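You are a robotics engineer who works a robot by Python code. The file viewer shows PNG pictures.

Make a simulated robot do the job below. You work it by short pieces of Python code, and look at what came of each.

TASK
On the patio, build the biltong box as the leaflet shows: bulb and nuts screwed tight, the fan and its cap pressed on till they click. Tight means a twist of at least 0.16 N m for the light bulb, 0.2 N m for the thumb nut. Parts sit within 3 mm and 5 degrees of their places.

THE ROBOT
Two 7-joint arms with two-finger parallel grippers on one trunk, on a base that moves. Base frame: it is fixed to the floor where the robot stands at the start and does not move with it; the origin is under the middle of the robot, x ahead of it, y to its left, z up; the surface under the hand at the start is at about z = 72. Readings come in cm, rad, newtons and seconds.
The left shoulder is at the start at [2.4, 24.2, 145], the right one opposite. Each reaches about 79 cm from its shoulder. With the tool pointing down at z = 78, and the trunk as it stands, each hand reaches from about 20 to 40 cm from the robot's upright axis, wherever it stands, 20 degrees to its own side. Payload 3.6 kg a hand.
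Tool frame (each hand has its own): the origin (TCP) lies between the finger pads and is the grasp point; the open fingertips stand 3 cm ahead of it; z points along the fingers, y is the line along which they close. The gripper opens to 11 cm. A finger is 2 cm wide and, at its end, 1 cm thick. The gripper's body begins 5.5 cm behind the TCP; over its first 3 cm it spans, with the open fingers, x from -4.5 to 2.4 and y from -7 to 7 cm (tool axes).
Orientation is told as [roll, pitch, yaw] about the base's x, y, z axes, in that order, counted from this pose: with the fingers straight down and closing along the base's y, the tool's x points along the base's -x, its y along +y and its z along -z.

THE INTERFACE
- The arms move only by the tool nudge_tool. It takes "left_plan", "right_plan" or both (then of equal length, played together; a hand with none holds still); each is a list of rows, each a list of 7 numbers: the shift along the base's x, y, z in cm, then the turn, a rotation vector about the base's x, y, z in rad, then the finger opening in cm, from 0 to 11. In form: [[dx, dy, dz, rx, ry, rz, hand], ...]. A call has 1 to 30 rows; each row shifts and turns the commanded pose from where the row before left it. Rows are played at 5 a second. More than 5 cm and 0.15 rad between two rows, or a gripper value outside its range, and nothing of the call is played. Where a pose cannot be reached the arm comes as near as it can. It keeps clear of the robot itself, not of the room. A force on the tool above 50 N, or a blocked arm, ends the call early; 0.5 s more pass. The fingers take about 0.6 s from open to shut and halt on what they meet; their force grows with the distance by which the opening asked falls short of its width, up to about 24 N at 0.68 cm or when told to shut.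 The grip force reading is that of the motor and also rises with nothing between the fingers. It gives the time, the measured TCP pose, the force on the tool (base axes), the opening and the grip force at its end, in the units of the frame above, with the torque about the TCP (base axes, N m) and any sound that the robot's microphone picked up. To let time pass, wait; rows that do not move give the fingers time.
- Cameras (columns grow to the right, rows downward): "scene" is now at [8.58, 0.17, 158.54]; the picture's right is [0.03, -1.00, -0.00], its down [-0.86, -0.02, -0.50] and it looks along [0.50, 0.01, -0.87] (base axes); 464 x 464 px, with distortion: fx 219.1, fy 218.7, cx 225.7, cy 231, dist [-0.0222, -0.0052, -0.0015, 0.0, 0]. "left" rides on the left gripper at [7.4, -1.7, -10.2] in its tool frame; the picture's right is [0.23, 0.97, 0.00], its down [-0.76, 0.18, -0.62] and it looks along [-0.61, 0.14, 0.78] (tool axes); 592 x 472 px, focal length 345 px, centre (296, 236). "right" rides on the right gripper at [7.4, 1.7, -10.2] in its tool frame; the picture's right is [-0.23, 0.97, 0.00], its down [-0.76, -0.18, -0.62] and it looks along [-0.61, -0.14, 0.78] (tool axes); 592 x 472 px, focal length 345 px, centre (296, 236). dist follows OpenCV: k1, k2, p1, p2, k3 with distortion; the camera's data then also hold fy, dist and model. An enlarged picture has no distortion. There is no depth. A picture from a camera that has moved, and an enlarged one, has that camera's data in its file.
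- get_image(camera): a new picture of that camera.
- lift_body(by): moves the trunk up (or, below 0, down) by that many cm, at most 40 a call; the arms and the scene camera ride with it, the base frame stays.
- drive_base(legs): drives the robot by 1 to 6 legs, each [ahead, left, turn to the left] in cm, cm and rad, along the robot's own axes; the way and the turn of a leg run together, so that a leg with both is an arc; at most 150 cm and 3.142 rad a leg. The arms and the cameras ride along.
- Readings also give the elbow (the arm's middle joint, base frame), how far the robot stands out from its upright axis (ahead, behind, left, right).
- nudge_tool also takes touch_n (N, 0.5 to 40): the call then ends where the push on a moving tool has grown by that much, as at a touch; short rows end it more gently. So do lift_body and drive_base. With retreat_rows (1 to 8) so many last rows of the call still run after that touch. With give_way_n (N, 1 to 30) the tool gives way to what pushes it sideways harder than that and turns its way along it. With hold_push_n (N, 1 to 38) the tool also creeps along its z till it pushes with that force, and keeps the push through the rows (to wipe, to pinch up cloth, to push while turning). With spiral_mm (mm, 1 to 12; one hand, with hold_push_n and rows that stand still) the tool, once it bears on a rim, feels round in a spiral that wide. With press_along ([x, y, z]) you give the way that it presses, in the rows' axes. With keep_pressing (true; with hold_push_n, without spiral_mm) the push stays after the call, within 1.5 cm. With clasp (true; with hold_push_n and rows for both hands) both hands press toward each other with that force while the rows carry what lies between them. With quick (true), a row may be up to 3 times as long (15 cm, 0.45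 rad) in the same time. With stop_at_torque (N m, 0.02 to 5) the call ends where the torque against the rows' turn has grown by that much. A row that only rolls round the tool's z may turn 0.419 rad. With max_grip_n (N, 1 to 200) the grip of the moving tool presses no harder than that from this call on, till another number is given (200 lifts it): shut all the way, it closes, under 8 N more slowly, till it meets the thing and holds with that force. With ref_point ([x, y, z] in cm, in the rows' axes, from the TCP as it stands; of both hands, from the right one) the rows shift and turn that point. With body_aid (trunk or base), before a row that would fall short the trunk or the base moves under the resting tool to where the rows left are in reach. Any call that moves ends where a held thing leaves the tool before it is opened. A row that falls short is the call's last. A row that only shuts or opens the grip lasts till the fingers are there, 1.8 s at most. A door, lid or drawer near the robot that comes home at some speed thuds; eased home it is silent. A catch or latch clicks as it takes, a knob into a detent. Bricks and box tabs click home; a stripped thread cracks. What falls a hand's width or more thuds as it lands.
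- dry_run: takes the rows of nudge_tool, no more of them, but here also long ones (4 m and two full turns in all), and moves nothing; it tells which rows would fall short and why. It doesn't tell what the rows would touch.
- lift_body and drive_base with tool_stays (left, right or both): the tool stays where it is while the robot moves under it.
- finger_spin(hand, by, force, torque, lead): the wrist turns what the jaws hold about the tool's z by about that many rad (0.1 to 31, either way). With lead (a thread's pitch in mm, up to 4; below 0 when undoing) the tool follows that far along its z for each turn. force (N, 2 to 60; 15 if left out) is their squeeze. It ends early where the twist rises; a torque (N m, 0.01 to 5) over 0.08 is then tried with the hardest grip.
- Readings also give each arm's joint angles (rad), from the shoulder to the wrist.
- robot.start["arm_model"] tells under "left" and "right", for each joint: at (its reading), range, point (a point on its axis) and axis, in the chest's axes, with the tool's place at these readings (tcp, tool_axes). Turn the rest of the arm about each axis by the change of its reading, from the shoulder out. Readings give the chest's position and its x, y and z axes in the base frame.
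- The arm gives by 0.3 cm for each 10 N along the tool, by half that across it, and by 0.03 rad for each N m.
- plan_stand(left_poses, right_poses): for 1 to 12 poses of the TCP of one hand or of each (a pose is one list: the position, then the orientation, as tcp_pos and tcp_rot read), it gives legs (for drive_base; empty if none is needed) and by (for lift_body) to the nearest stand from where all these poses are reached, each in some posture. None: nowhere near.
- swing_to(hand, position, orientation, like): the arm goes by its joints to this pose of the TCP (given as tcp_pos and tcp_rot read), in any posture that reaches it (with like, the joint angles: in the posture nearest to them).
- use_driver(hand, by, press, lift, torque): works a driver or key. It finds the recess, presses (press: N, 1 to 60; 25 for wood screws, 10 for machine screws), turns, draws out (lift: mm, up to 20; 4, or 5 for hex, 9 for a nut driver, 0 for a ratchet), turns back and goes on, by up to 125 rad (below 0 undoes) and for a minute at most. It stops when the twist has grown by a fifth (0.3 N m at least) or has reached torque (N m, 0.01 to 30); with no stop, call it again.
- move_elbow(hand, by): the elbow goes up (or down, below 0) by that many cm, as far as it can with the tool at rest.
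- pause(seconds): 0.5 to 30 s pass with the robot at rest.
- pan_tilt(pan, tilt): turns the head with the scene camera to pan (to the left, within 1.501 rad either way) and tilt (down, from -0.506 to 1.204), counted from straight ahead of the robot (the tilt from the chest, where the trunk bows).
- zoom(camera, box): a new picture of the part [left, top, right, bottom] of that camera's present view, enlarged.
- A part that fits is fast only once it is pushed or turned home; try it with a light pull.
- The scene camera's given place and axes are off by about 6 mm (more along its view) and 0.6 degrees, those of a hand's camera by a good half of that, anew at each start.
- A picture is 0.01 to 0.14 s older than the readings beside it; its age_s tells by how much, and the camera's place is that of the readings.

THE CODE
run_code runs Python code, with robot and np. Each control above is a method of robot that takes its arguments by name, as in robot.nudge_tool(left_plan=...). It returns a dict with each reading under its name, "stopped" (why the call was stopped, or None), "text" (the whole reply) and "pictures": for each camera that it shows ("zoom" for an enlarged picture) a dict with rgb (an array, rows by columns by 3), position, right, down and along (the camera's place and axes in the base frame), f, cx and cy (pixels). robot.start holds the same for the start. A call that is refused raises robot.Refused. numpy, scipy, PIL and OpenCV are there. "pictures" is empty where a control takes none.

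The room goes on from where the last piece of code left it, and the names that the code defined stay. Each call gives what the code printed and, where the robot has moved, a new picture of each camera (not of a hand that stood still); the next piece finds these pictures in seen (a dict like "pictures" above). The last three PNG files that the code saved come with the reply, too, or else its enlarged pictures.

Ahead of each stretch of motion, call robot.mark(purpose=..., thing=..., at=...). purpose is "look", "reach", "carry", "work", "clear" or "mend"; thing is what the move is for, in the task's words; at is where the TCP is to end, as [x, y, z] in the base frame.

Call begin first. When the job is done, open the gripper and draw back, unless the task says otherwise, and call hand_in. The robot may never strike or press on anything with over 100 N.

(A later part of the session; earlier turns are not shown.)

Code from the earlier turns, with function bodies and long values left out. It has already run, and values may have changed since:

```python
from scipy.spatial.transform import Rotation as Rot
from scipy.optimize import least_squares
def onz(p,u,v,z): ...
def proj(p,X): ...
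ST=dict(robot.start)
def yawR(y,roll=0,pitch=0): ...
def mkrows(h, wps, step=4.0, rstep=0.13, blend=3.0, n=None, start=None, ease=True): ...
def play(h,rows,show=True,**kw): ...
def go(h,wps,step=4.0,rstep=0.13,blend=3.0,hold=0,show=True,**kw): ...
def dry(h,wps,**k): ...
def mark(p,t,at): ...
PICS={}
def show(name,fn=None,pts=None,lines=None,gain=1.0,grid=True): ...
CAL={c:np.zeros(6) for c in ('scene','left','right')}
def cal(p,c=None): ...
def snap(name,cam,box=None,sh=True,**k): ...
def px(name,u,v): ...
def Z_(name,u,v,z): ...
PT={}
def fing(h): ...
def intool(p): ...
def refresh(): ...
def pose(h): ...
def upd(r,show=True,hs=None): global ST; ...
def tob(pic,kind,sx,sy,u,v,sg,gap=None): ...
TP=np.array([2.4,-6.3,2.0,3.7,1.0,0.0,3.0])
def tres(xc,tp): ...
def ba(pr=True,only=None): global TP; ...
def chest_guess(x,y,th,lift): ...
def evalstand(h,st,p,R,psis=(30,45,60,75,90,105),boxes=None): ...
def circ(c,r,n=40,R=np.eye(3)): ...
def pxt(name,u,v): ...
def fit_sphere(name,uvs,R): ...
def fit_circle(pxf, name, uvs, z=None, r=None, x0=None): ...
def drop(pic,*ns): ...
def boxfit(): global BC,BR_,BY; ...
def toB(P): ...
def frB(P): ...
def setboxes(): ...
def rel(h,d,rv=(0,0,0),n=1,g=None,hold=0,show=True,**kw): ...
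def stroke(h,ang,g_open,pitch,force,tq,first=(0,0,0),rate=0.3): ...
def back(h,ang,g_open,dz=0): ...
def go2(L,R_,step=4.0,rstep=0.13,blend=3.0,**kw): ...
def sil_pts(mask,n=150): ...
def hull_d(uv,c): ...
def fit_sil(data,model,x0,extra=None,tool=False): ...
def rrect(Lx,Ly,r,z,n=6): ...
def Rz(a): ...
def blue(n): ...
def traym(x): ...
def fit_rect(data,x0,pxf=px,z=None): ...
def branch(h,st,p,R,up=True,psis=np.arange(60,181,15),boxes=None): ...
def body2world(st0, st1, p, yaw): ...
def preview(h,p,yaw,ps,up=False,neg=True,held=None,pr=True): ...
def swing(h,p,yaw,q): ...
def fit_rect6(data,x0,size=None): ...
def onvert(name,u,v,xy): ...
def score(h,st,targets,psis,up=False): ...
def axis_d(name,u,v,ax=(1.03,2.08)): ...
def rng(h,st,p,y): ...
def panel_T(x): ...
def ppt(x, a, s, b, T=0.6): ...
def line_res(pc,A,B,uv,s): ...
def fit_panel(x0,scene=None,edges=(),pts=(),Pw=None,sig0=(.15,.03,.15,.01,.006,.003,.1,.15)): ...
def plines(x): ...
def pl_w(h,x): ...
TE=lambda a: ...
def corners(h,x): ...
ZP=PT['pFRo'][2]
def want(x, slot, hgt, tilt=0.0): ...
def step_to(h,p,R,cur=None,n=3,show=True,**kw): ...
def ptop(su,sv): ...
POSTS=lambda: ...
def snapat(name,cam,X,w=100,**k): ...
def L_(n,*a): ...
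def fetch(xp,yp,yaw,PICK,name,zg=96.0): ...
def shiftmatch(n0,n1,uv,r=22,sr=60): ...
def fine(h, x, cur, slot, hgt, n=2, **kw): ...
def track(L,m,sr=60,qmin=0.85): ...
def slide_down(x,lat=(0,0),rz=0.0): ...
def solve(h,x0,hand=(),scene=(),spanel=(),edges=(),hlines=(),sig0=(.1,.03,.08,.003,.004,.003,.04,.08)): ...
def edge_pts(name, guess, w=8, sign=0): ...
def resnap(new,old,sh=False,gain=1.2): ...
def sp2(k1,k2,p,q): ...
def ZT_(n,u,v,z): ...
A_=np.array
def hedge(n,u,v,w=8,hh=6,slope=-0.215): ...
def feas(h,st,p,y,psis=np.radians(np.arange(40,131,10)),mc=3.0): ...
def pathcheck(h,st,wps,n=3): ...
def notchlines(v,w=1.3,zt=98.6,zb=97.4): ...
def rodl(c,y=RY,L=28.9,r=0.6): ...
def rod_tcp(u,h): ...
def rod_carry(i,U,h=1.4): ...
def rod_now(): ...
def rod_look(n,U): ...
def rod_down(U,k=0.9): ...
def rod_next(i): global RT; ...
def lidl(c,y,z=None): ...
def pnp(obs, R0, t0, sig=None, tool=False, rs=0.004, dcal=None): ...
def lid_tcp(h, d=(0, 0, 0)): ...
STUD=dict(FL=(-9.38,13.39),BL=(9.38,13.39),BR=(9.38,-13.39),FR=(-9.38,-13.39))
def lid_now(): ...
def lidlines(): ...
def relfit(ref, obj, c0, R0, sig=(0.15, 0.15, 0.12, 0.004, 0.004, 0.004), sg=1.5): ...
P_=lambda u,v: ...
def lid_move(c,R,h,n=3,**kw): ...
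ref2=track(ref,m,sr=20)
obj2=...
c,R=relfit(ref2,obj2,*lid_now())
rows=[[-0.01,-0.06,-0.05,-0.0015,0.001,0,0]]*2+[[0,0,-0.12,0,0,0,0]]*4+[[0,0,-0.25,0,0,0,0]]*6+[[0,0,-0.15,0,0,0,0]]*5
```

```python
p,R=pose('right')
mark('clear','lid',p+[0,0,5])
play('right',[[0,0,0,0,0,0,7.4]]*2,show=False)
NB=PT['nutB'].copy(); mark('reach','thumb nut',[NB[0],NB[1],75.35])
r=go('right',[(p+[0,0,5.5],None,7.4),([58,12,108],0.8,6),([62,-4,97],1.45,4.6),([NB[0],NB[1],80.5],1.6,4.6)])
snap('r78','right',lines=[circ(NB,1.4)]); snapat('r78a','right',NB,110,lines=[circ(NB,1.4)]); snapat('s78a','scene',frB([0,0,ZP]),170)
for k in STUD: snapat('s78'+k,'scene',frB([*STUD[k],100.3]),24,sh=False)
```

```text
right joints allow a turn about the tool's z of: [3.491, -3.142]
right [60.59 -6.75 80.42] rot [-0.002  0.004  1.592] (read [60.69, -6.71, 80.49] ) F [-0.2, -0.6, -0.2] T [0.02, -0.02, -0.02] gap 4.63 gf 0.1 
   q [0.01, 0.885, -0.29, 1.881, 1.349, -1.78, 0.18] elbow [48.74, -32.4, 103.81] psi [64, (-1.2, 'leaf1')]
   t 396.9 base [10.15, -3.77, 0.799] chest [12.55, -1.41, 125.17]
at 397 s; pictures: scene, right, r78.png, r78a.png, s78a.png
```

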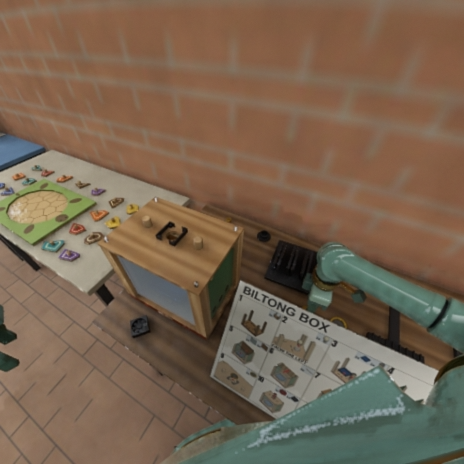

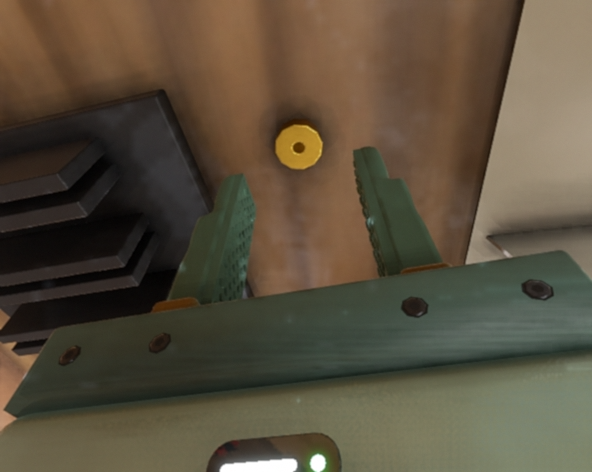

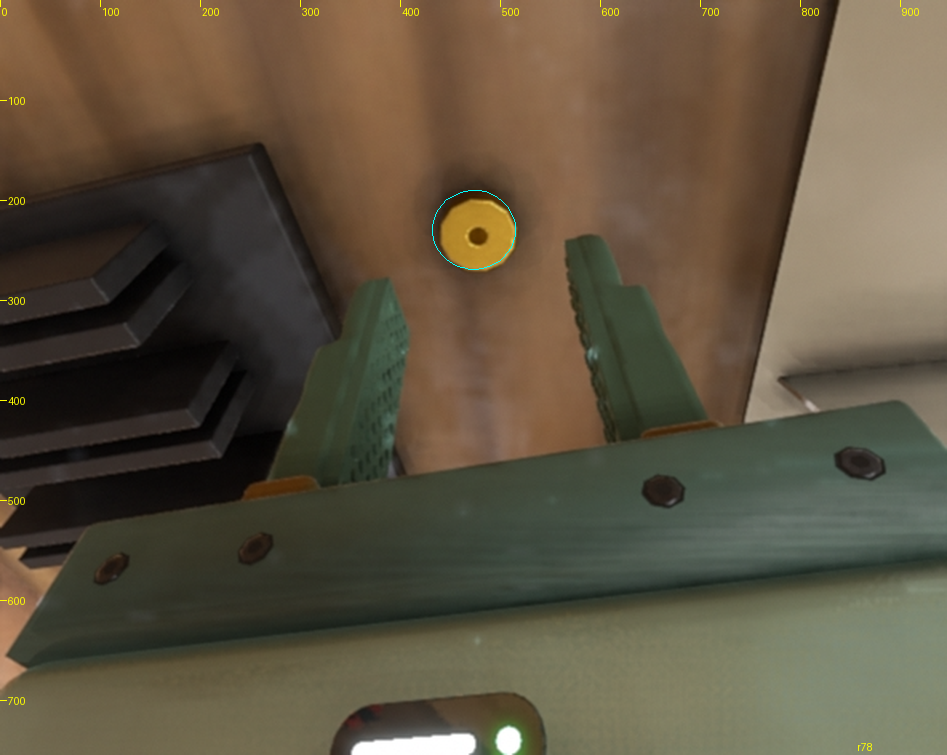

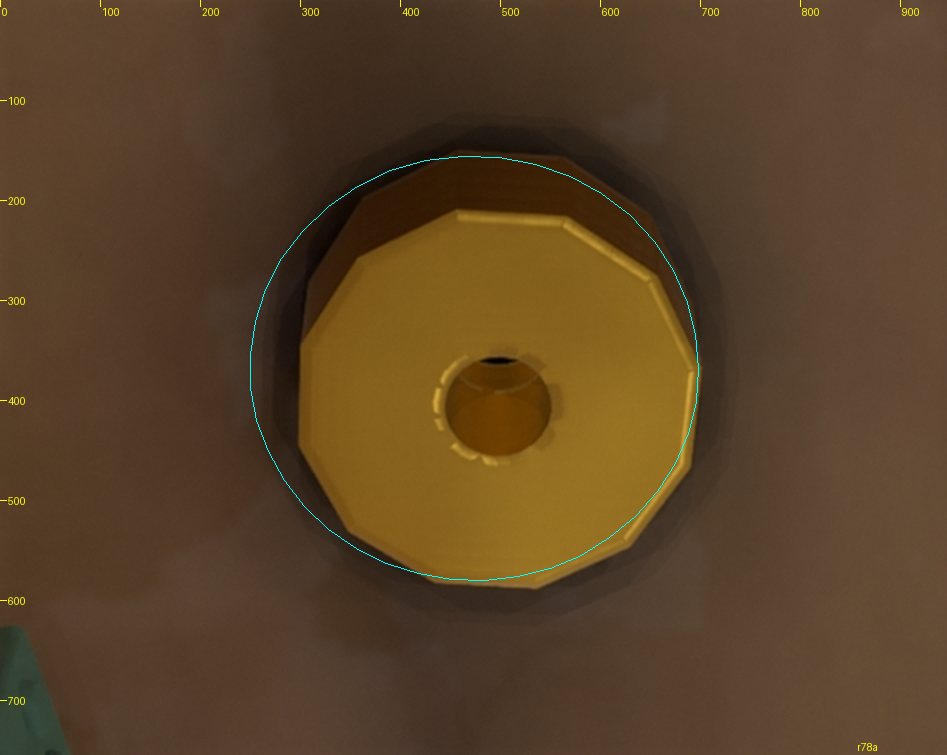

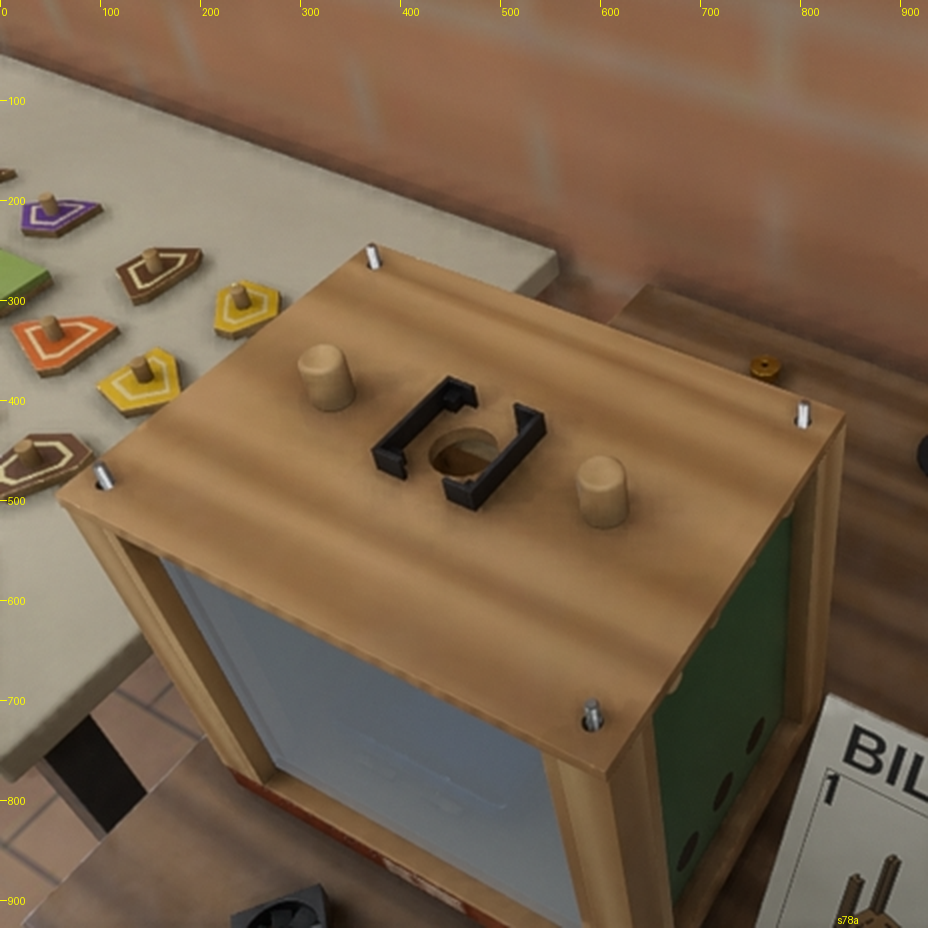

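```python
snap('s79a','scene',[330,290,464,424],pts=None,lines=[np.array([PT['leafTL'],PT['leafTR']])])
mark('reach','thumb nut',[NB[0],NB[1],75.35])
upd(robot.move_elbow(hand='right',by=16),hs=['right'])
snap('s79b','scene',[230,230,464,464],lines=[np.array([PT['leafTL'],PT['leafTR']])])
snapat('r79a','right',NB,110)
```

```text
right [60.65 -6.72 80.43] rot [-0.003  0.003  1.591] (read [60.75, -6.81, 80.54] ) F [-0.1, 0.8, 0.3] T [0.02, 0.04, 0.01] gap 4.63 gf 0.0 
   q [1.428, 1.185, -2.187, 1.878, 1.386, -0.963, 0.358] elbow [60.58, -27.1, 120.05] psi [118, (7.6, 'leaf1')]
   t 399.5 base [10.15, -3.77, 0.799] chest [12.62, -1.47, 125.11]
at 399 s; pictures: scene, s79a.png, s79b.png, r79a.png
```

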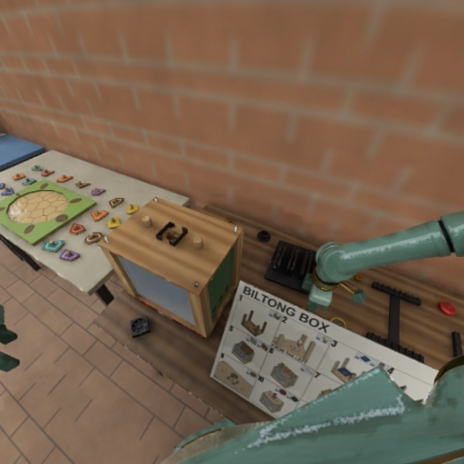

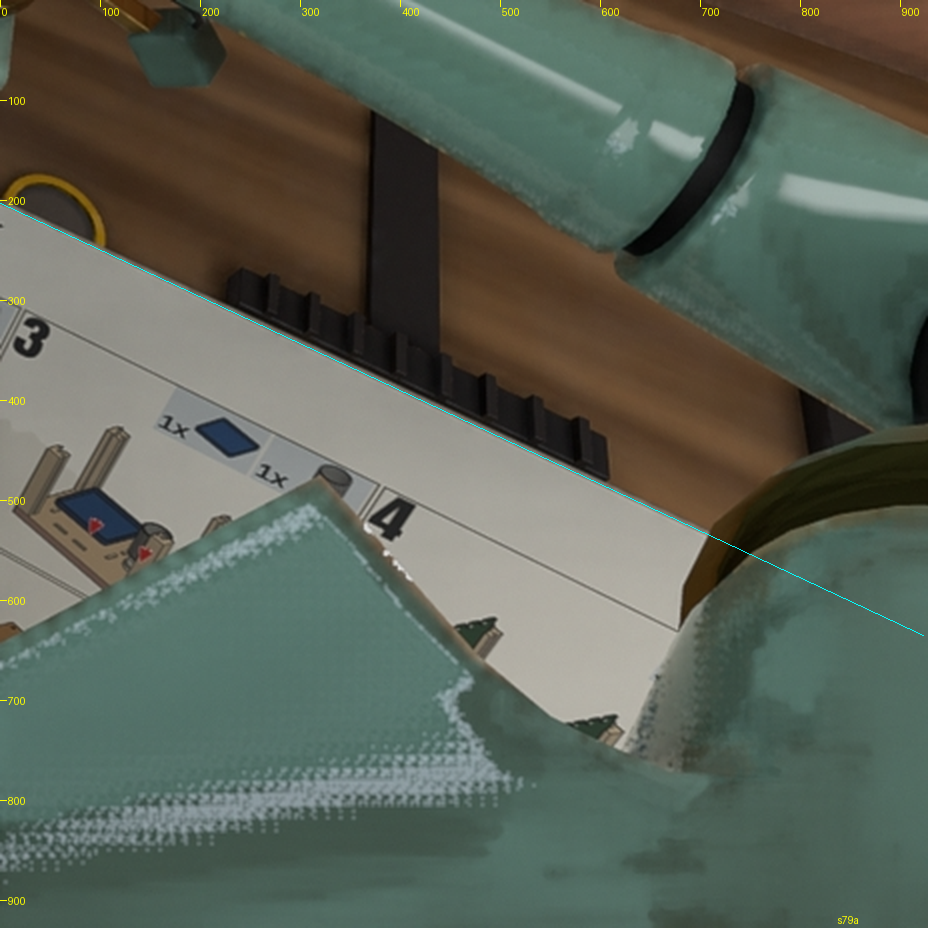

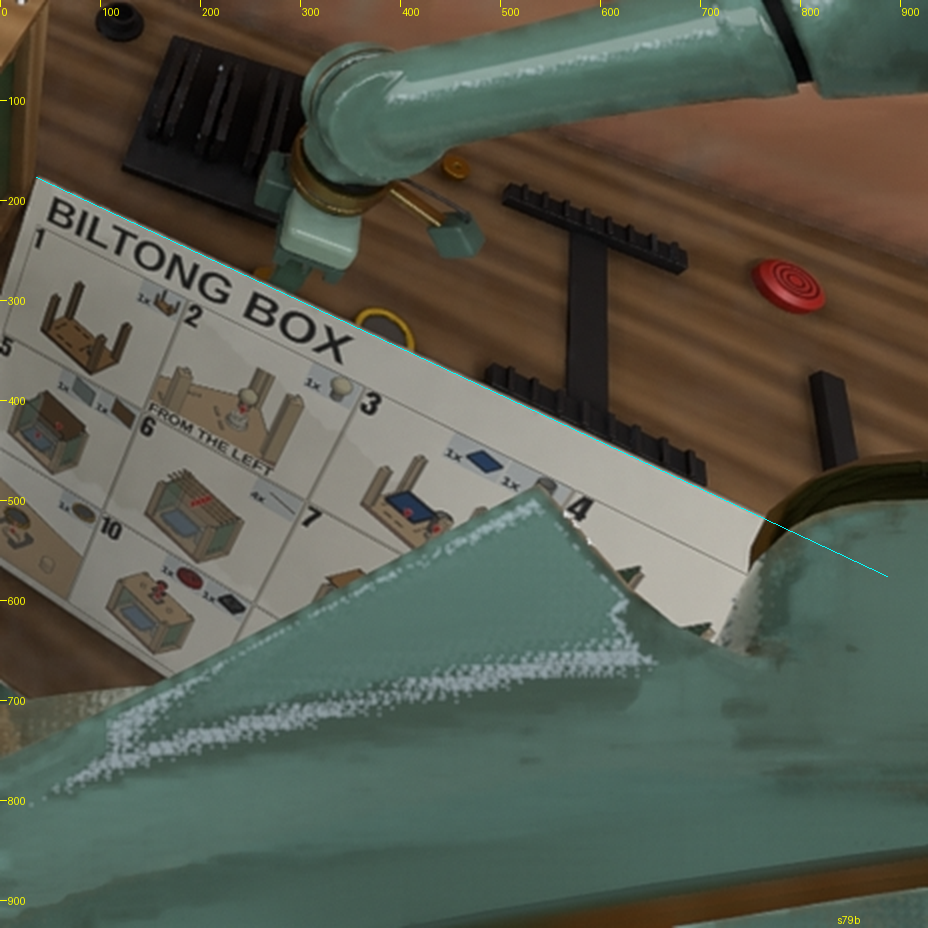

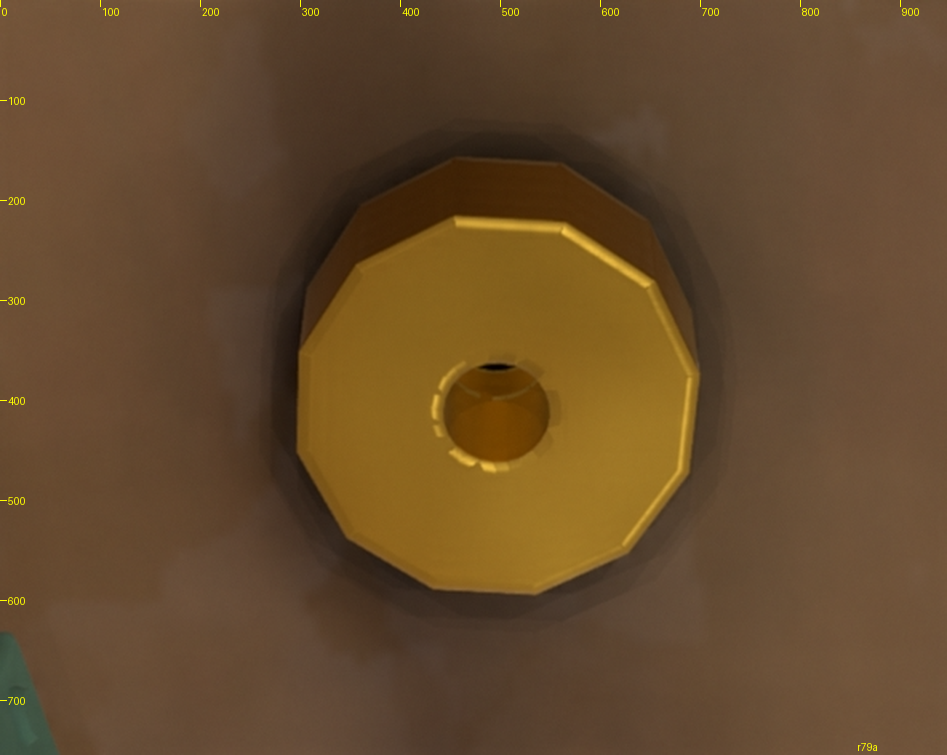

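```python
V=[(455,216),(564,223),(654,281),(699,376),(689,473),(628,553),(536,595),(434,588),(346,538),(297,451),(299,352),(358,264)]
Bv=[Z_('r79a',u,v,72.1) for u,v in [(456,157),(561,163),(647,219)]]
print([np.round(onvert('r79a',*V[i],Bv[i]),2) for i in range(3)])
for z in (73.1,73.2,73.3):
    P=np.array([Z_('r79a',u,v,z) for u,v in V]); c=P.mean(0); d=P-c
    ph=np.angle(np.mean(np.exp(12j*np.arctan2(d[:,1],d[:,0]))))/12
    print(np.round(c,2),np.linalg.norm(d,axis=1).mean().round(3),round(ph,3))
print(fit_circle(px,'r79a',[(443,413),(550,413),(497,363),(497,463)],z=73.2))
```

```text
[array([60.8 , -7.63, 73.09]), array([60.16, -7.46, 73.1 ]), array([59.68, -6.98, 73.11])]
[60.81 -6.32 73.1 ] 1.308 -0.003
[60.8  -6.37 73.2 ] 1.301 -0.003
[60.79 -6.41 73.3 ] 1.294 -0.003
(array([60.798, -6.366,  0.339]), np.float64(0.0005550850296101584))
at 399 s; pictures: none, as the robot has not moved
```

```python
for z in(72.2,72.6,73.0): print([np.round(Z_('r78',u,v,z),2).tolist() for u,v in[(263,145),(335,332),(397,448),(0,208)]])
snap('r79b','right',[100,70,330,255])
```

```text
[[67.09, -10.51, 72.2], [67.43, -3.1, 72.2], [66.92, 3.92, 72.2], [77.05, -10.42, 72.2]]
[[66.92, -10.59, 72.6], [67.25, -3.35, 72.6], [66.76, 3.53, 72.6], [76.67, -10.51, 72.6]]
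[[66.75, -10.67, 73.0], [67.08, -3.59, 73.0], [66.59, 3.13, 73.0], [76.29, -10.59, 73.0]]
at 399 s; pictures: r79b.png
```

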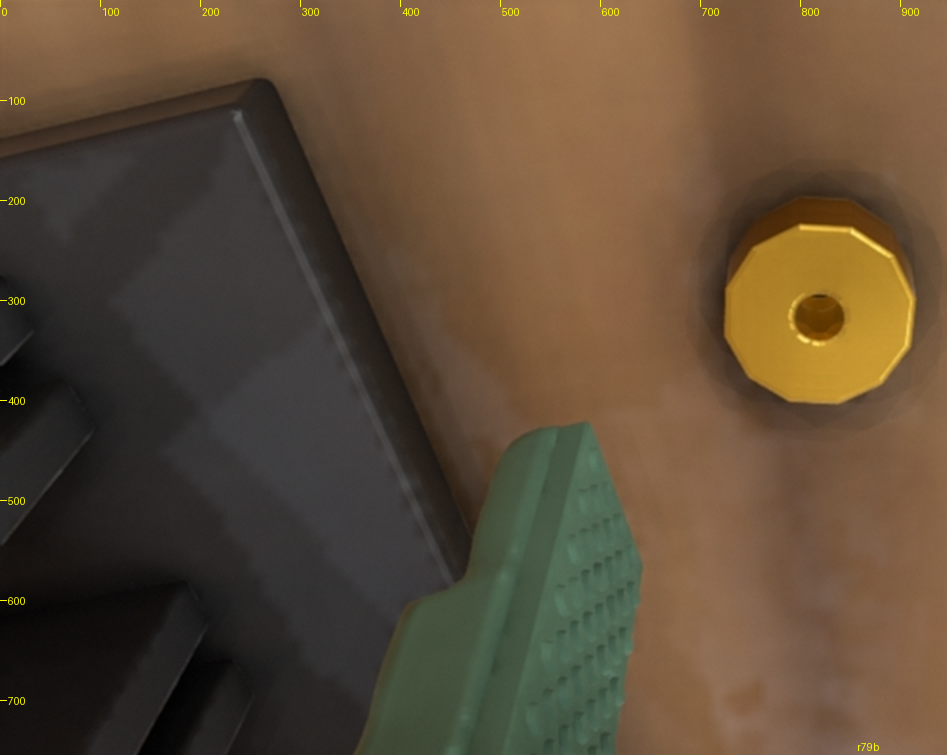

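```python
r=go('right',[([60.8,-6.37,77.5],1.83,3.8),([60.8,-6.37,75.45],1.83,3.8)],step=1.2,touch_n=3)
def nutpic(n,h='right',sh=True):
    snap(n,h,[252,140,352,220] if h=='right' else [240,140,340,220],sh=sh)
nutpic('r80a')
```

```text
right joints allow a turn about the tool's z of: [2.967, -3.142]
right [61.05 -6.62 75.58] rot [ 0.005 -0.001  1.834] (read [60.89, -6.44, 75.59] ) F [0.1, 0.3, -0.1] T [-0.04, 0.0, 0.02] gap 3.84 gf 0.0 
   q [1.306, 1.072, -2.187, 1.709, 1.347, -0.813, 0.072] elbow [60.61, -24.25, 117.21] psi [123, (8.1, 'leaf1')]
   t 402.0 base [10.15, -3.77, 0.799] chest [12.62, -1.44, 125.1]
at 402 s; pictures: scene, right, r80a.png
```

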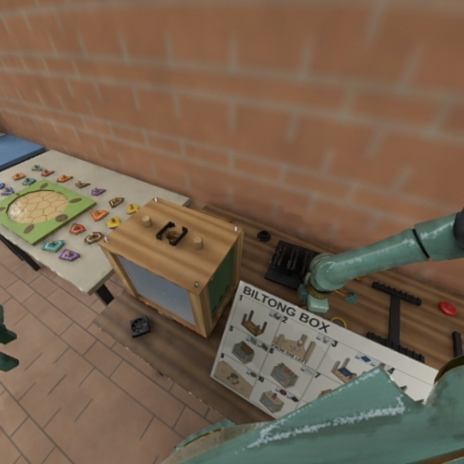

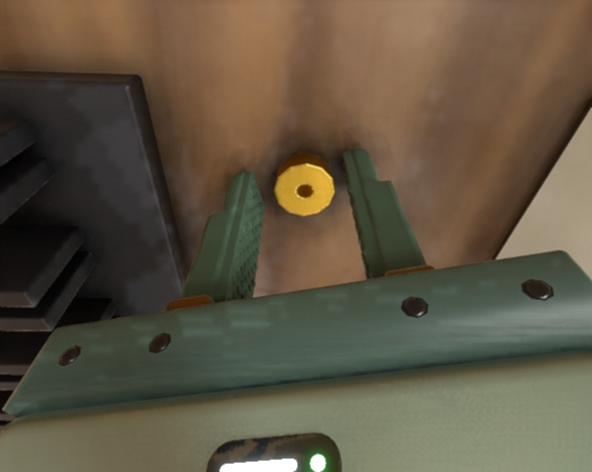

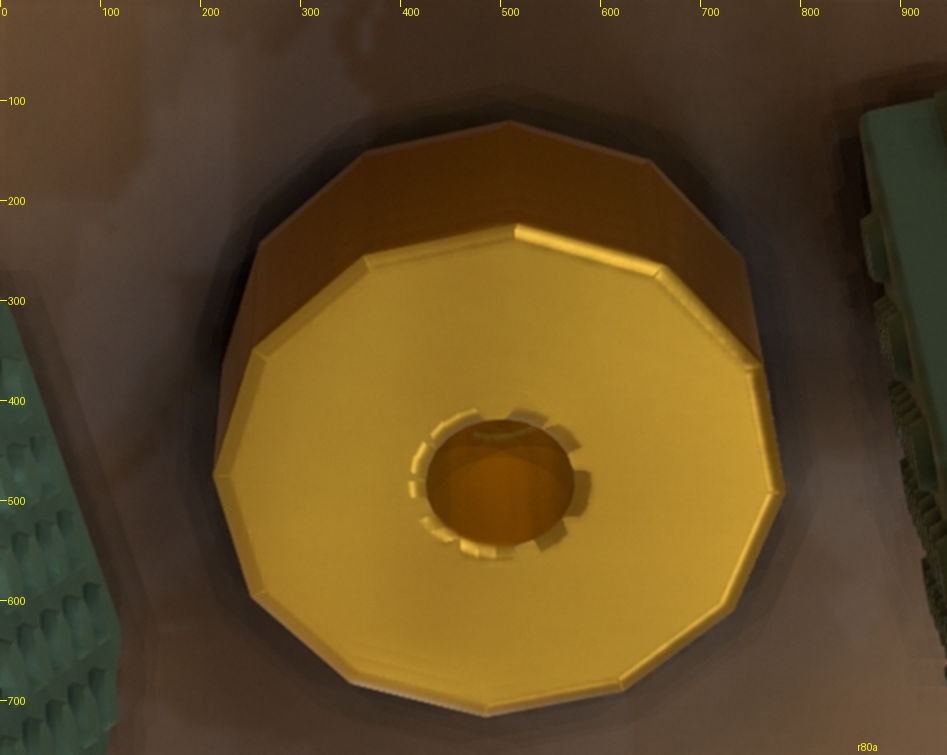

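```python
def nutfit(n,V,r=1.3,tool=True,z0=2.3):
    pc=cal(intool(PICS[n])) if tool else cal(PICS[n]); s=PICS[n]['scale']; V=np.array(V,float)
    P=np.array([onz(pc,(u+.5)/s-.5,(v+.5)/s-.5,z0) for u,v in V]); c=P.mean(0); d=P-c; a=np.arctan2(d[:,1],d[:,0])
    ph=np.angle(np.mean(np.exp(12j*a)))/12; k=np.round((a-ph)/(np.pi/6))
    def f(x): t=x[3]+k*np.pi/6; return (((proj(pc,np.c_[x[0]+r*np.cos(t),x[1]+r*np.sin(t),x[2]+0*t])+.5)*s-.5)-V).ravel()
    o=least_squares(f,[*c,ph]); print('nut',np.round(o.x,3),'rms',np.sqrt(np.mean(o.fun**2)).round(2)); return o.x
V=[(516,224),(663,264),(761,366),(785,493),(733,612),(624,692),(486,717),(350,683),(250,596),(213,475),(253,348),(365,256)]
xt=nutfit('r80a',V); xw=nutfit('r80a',V,tool=False,z0=73.2)
V0=[(455,216),(564,223),(654,281),(699,376),(689,473),(628,553),(536,595),(434,588),(346,538),(297,451),(299,352),(358,264)]
nutfit('r79a',V0,tool=False,z0=73.2)
print(TP)
```

```text
nut [-0.1    0.115  2.25  -0.258] rms 0.77
nut [60.895 -6.552 73.329 -0.004] rms 0.76
nut [60.797 -6.374 73.209 -0.003] rms 0.75
[ 2.293 -6.371  2.526  4.605  0.979  0.057  2.967]
at 402 s; pictures: none, as the robot has not moved
```

```python
p,R=pose('right'); d=R@np.array([xt[0],xt[1],0.05])
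r=play('right',[[*map(float,d),0,0,0,3.4],[0,0,0,0,0,0,0],[0,0,0,0,0,0,0]])
nutpic('r81a')
```

```text
right joints allow a turn about the tool's z of: [2.967, -3.142]
right [60.91 -6.51 75.44] rot [0.006 0.    1.834] (read [60.93, -6.46, 75.61] ) F [0.0, -1.0, 1.2] T [-0.02, -0.04, 0.02] gap 2.33 gf 23.5 
   q [1.306, 1.07, -2.187, 1.712, 1.346, -0.817, 0.079] elbow [60.72, -23.86, 117.4] psi [123, (7.9, 'leaf1')]
   t 402.8 base [10.15, -3.77, 0.799] chest [12.62, -1.44, 125.11]
at 403 s; pictures: scene, right, r81a.png
```

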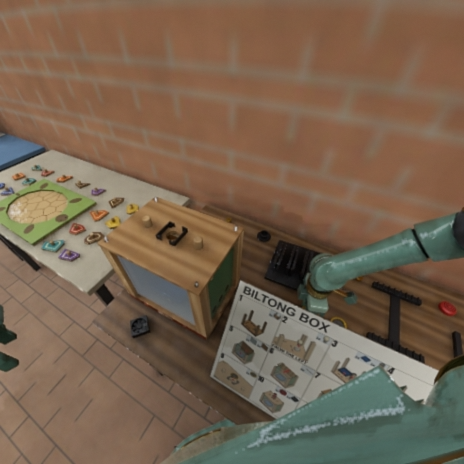

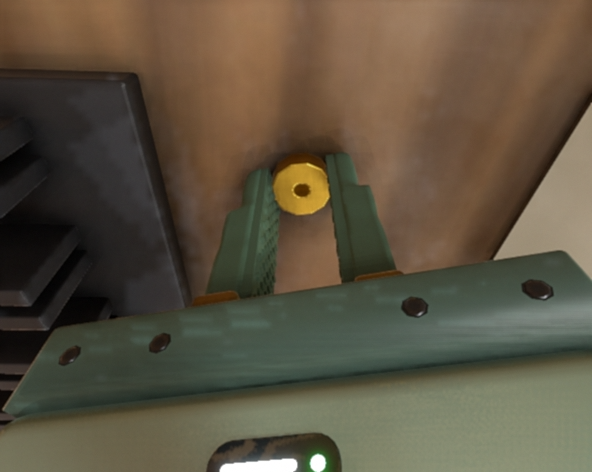

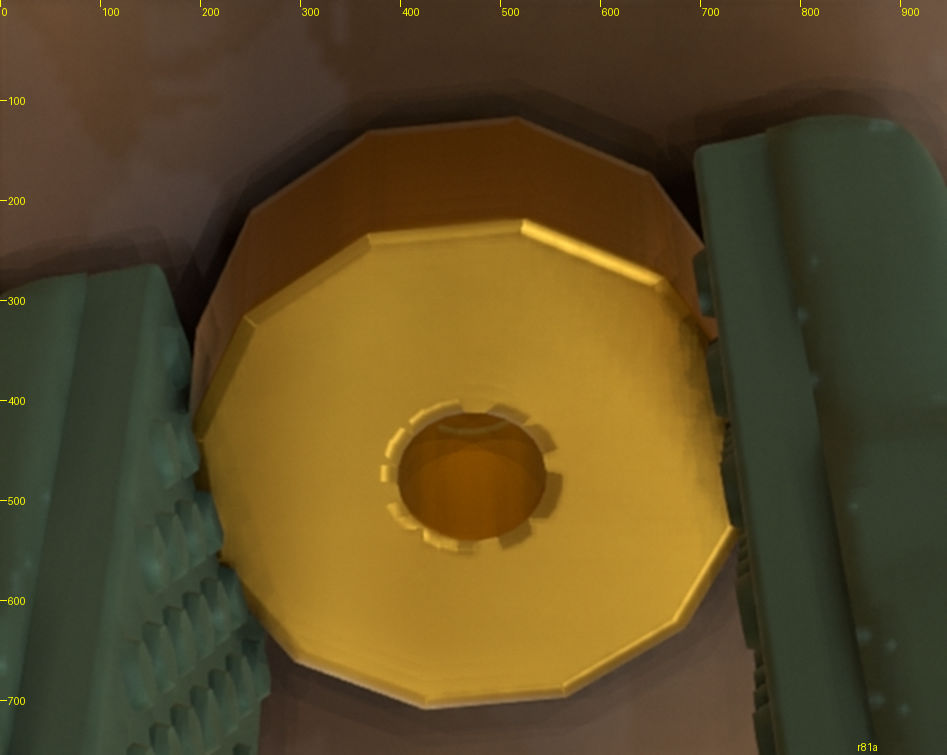

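```python
NT=nutfit('r81a',[(524,219),(666,279),(684,628),(566,696),(424,708),(297,661),(245,316),(368,235)])
def stud(k): return PT['t'+k].copy()
def nut_tcp(k,h,yaw):
    # h: nut's underside above the stud tip
    return stud(k)+[0,0,h]-yawR(yaw)@np.array([NT[0],NT[1],NT[2]+1.0])
Y0=3.6
p,_=pose('right'); W=[(p+[0,0,8],1.83,0),([61,-3,103],2.3,0),([52,10,110],3.0,0),(nut_tcp('FR',5.5,Y0),Y0-0.1,0),(nut_tcp('FR',3.8,Y0),Y0,0)]
dry('right',W)
rows,_=mkrows('right',W,step=4.5,rstep=0.14)
print(len(rows)); print(robot.dry_run(right_plan=rows+[[0,0,-3.8,0,0,0,0]]+[[0,0,0,0,0,-0.8,0]]*5)['text'])
```

```text
nut [-0.047 -0.     2.263 -0.133] rms 0.85
19 rows: every row is in reach
18
every row is in reach
at 403 s; pictures: scene
```

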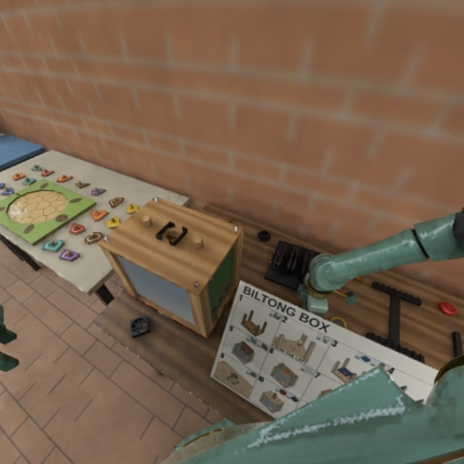

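```python
mark('carry','thumb nut',nut_tcp('FR',-0.3,Y0))
r=go('right',W)
nutpic('r82a',sh=False); snap('r82b','right',[232,80,372,192]); snapat('s82','scene',stud('FR')+[0,0,2],45); show('r82a')
```

```text
right joints allow a turn about the tool's z of: [4.712, -2.967]
right [ 41.17  19.19 107.9 ] rot [-0.008 -0.003 -2.684] (read [41.02, 19.2, 107.94] ) F [0.9, 0.5, -0.7] T [0.0, 0.01, -0.01] gap 2.33 gf 24.2 
   q [1.845, 0.435, -1.695, 1.995, 2.238, -1.747, -0.721] elbow [59.12, -3.2, 129.75] psi [102, (20.3, 'leaf1')]
   t 407.1 base [10.15, -3.77, 0.799] chest [12.63, -1.42, 125.08]
at 407 s; pictures: scene, right, r82b.png, s82.png, r82a.png
```

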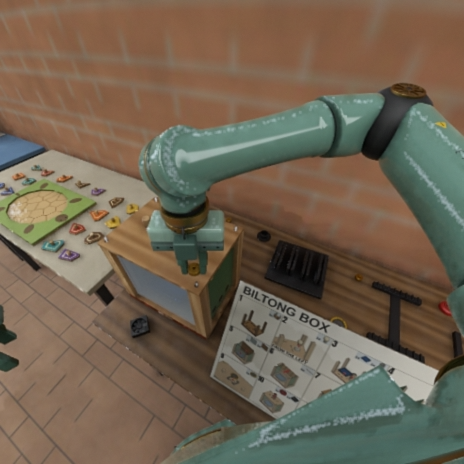

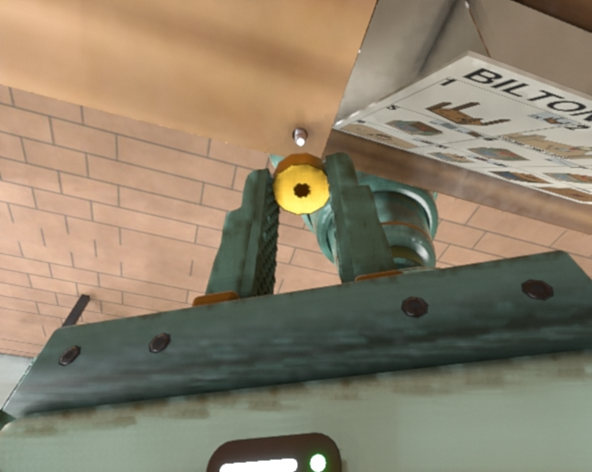

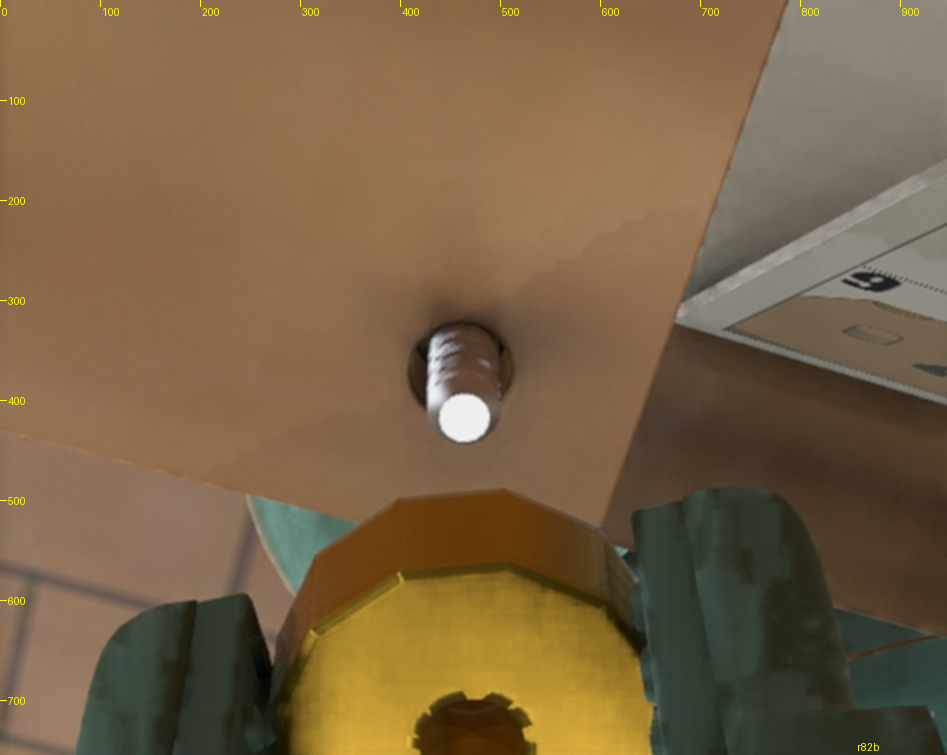

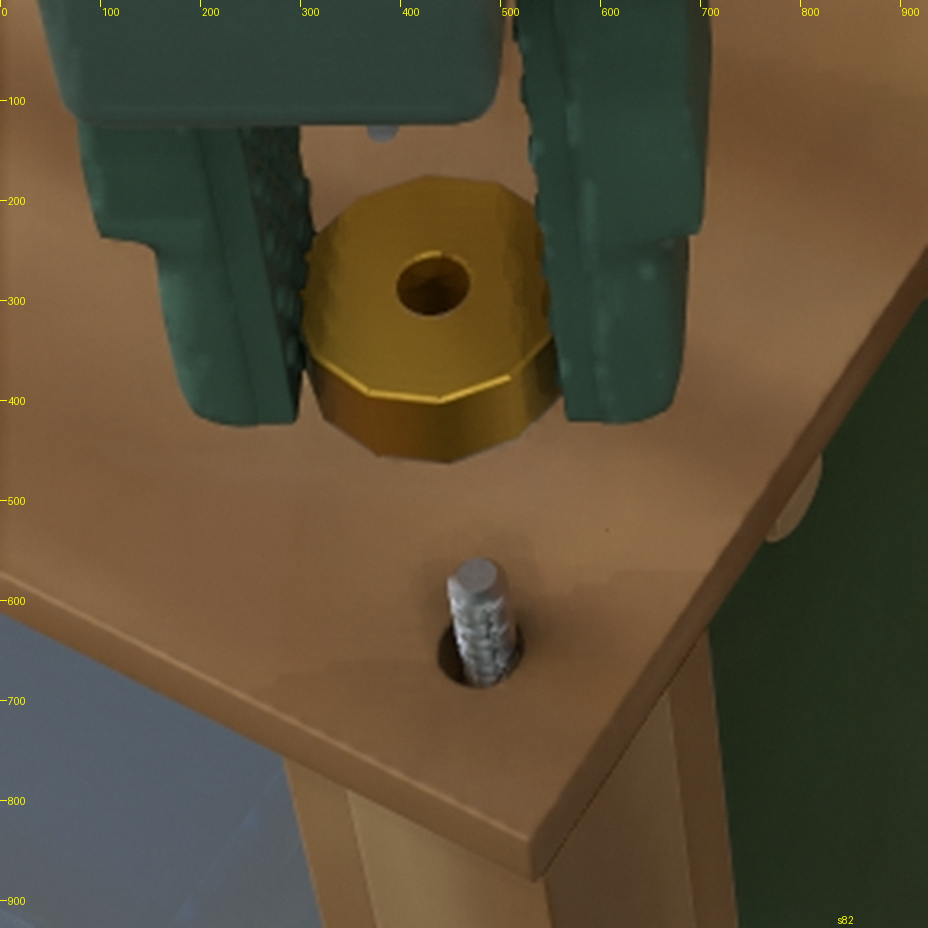

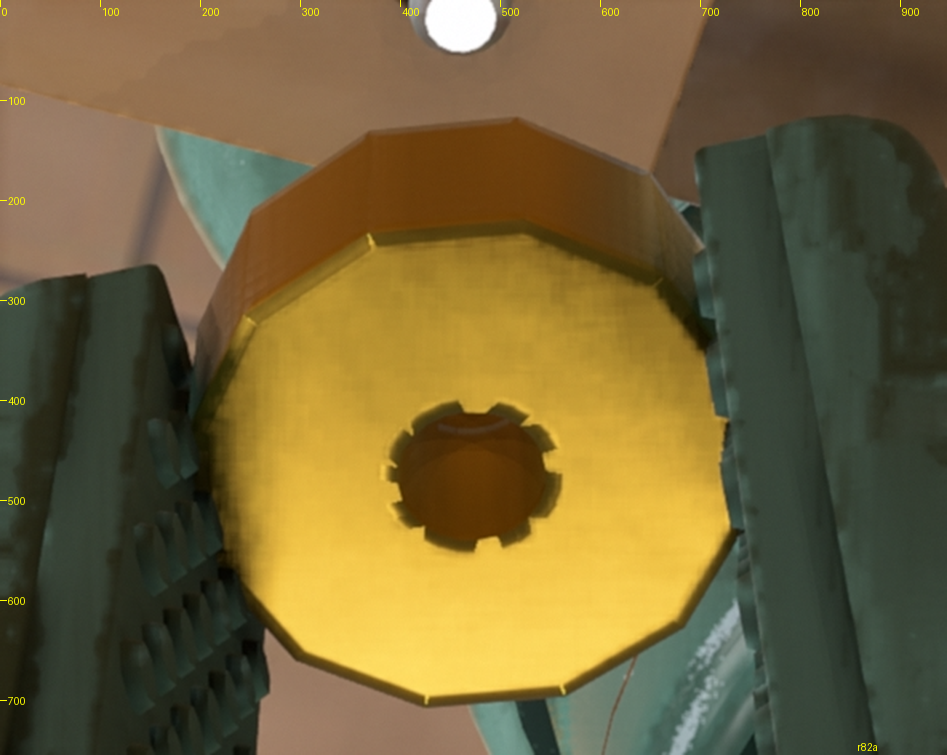

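```python
def nut_off(k,hand=None,scene=None,h='right'):
    p0,R0=pose(h); X=stud(k)
    def f(z):
        p=p0+z[:3]; R=Rot.from_rotvec(z[3:6]).as_matrix()@R0; r=[z[:3]/0.12,z[3:6]/0.002,z[6:9]/0.15,z[9:12]/0.002]
        if hand:
            n,uv=hand; r.append(((proj(cal(intool(PICS[n])),R.T@(X-p))[0]+.5)*PICS[n]['scale']-.5-uv)/2.5)
        if scene:
            n,ut,un=scene; pc=cal(PICS[n],CAL['scene']+z[6:12])
            for Y,uv in((X,ut),(p+R@NT[:3],un)):
                if uv is not None: r.append(((proj(pc,Y)[0]+.5)*PICS[n]['scale']-.5-uv)/2.0)
        return np.concatenate(r)
    s=least_squares(f,np.zeros(12),x_scale='jac'); C=np.linalg.inv(s.jac.T@s.jac); p=p0+s.x[:3]; R=Rot.from_rotvec(s.x[3:6]).as_matrix()@R0
    d=p+R@np.array([NT[0],NT[1],NT[2]+1.0])-X
    print('nut underside - tip',np.round(d,3),'sd',np.round(np.sqrt(np.diag(C))[:3],3),'res',np.round(s.fun[12:],1),'tilt',np.round(R[:2,2],4)); return d,R
d,R=nut_off('FR',('r82b',A_([464,418])),('s82',A_([478,575]),A_([433,284])))
_=nut_off('FR',('r82b',A_([464,418]))); _=nut_off('FR',None,('s82',A_([478,575]),A_([433,284])))
```

```text
nut underside - tip [ 0.027 -0.028  3.963] sd [0.021 0.02  0.035] res [ 0.5  0.1 -0.3 -0.4  0.3  0.3] tilt [-0.005  0.005]
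nut underside - tip [-0.06  -0.058  3.76 ] sd [0.052 0.026 0.11 ] res [0.1 0. ] tilt [-0.005  0.006]
nut underside - tip [0.083 0.037 3.861] sd [0.06  0.051 0.099] res [ 0.1 -0.2 -0.1  0.2] tilt [-0.005  0.006]
at 407 s; pictures: none, as the robot has not moved
```

```python
def nut_down(d,R,extra=0.9):
    rv=np.cross(R[:,2],[0,0,-1.])*0.7; dd=-d-np.cross(rv,R@[0,0,3.2]); H=d[2]
    rows=[[float(dd[0])/3,float(dd[1])/3,-(H-0.5)/3,float(rv[0])/3,float(rv[1])/3,0,0]]*3+[[0,0,-0.12,0,0,0,0]]*int((0.5+extra)/0.12)
    return play('right',rows,touch_n=2.5)
def nut_h(k):
    p,R=pose('right'); return p+R@np.array([NT[0],NT[1],NT[2]+1.0])-stud(k)
r=nut_down(d,R); print(nut_h('FR'))
nutpic('r83a'); snapat('s83','scene',stud('FR')+[0,0,2],45)
```

```text
STOPPED: stopped in row 12 (right hand): the force on the tool changed by as much as was asked; the commanded pose now lies on the row's line, as far along as the tool got
right joints allow a turn about the tool's z of: [4.538, -2.793] | stopped in row 12 (right hand): the force on the tool changed by as much as was asked; the commanded pose now lies on the row's line, as far along as the tool got
right [ 41.13  19.35 103.52] rot [ 0.006 -0.005 -2.687] (read [41.16, 19.34, 103.7] ) F [-1.7, -1.5, -1.3] T [-0.06, -0.01, -0.01] gap 2.33 gf 24.3 
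   q [1.751, 0.421, -1.735, 1.983, 2.117, -1.71, -0.726] elbow [59.18, -2.83, 126.78] psi [101, (16.1, 'box')]
   t 410.8 base [10.15, -3.77, 0.799] chest [12.61, -1.43, 125.08]
[-0.106  0.135 -0.623]
at 411 s; pictures: scene, right, r83a.png, s83.png
```

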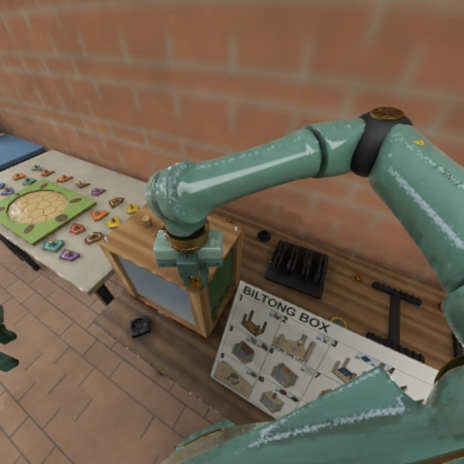

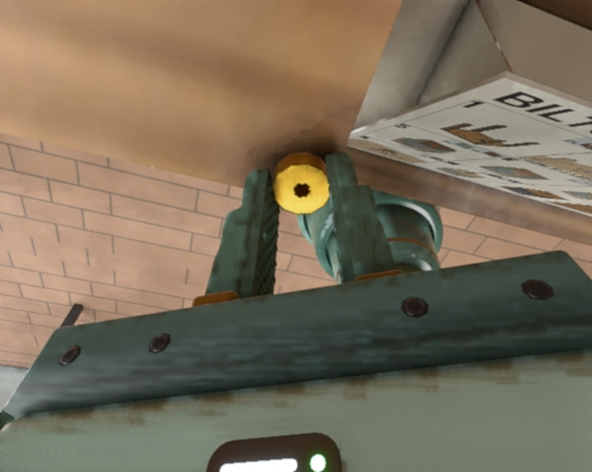

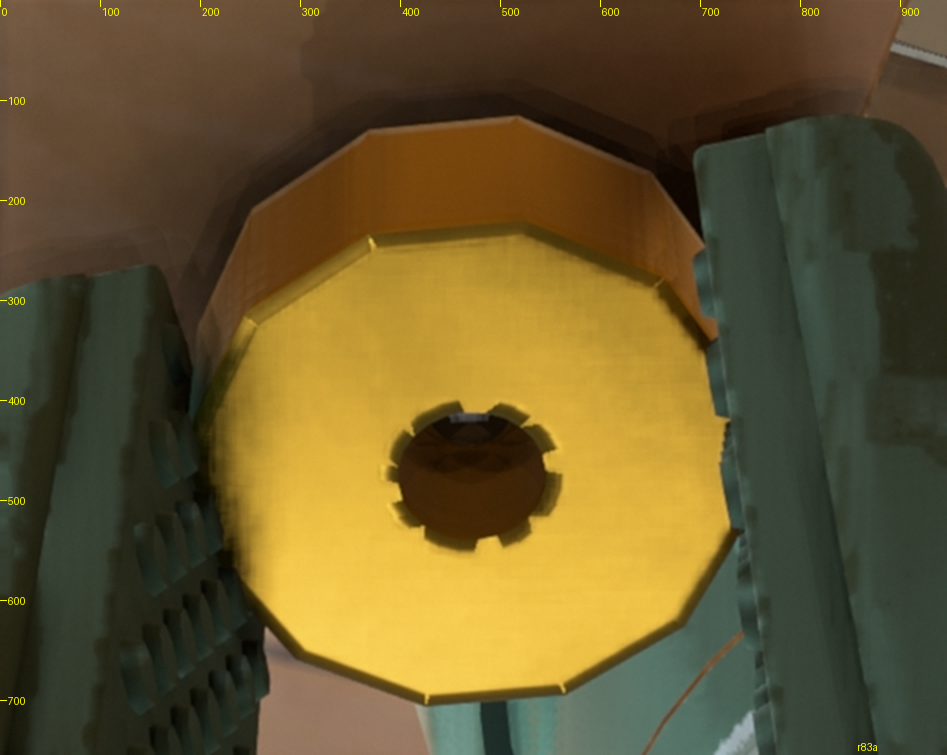

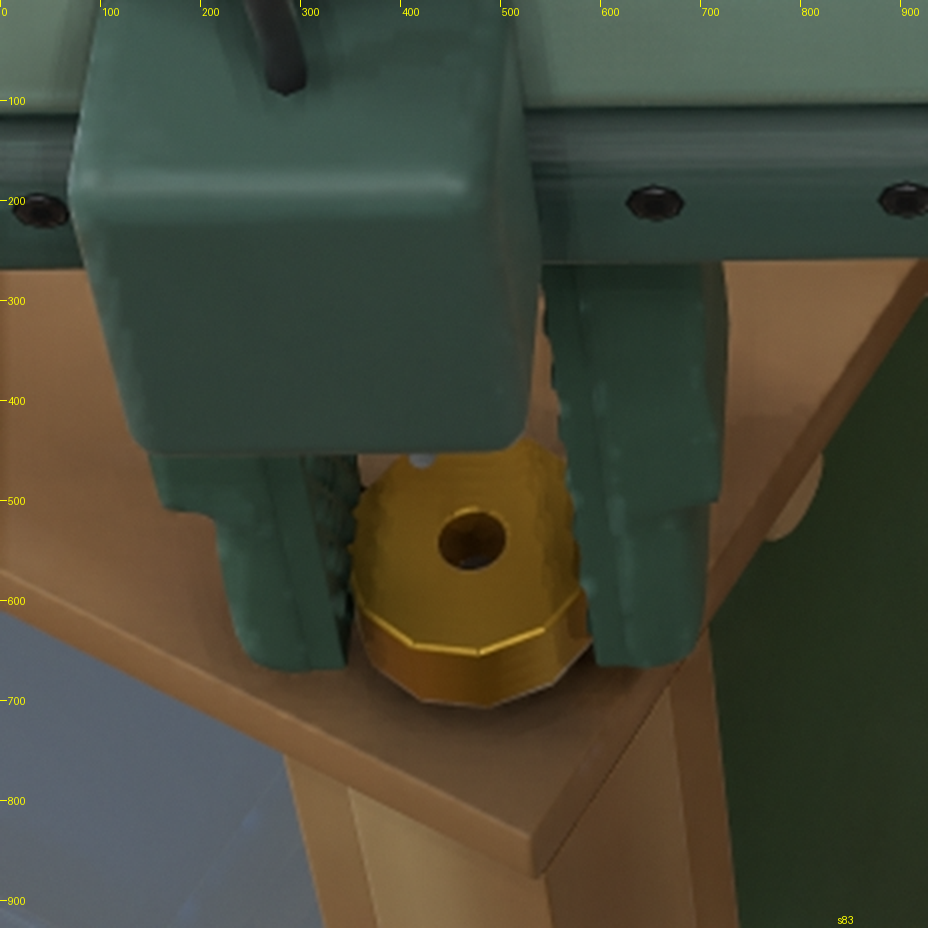

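```python
mark('work','thumb nut',nut_tcp('FR',-1.28,Y0))
z0=ST['right_tcp_pos'][2]
r=play('right',[[-0.02,-0.02,0,0,0,-0.15,0]]+[[0,0,0,0,0,-0.3,0]]*10,hold_push_n=3,stop_at_torque=0.15); print(nut_h('FR'),z0-ST['right_tcp_pos'][2])
nutpic('r84a'); snapat('s84','scene',stud('FR')+[0,0,2],45)
```

```text
right joints allow a turn about the tool's z of: [1.396, -5.934]
right [ 41.17  19.12 103.62] rot [ 0.004 -0.     0.445] (read [41.14, 19.31, 103.65] ) F [-1.8, -0.7, 1.3] T [-0.01, -0.02, 0.03] gap 2.33 gf 23.9 
   q [2.201, 0.236, -2.231, 1.993, 2.208, -1.084, 2.108] elbow [54.37, -0.86, 139.16] psi [134, (16.0, 'box')]
   t 413.4 base [10.15, -3.77, 0.799] chest [12.6, -1.44, 125.07]
[ 0.019 -0.022 -0.527] 0.04999999999999716
at 413 s; pictures: scene, right, r84a.png, s84.png
```

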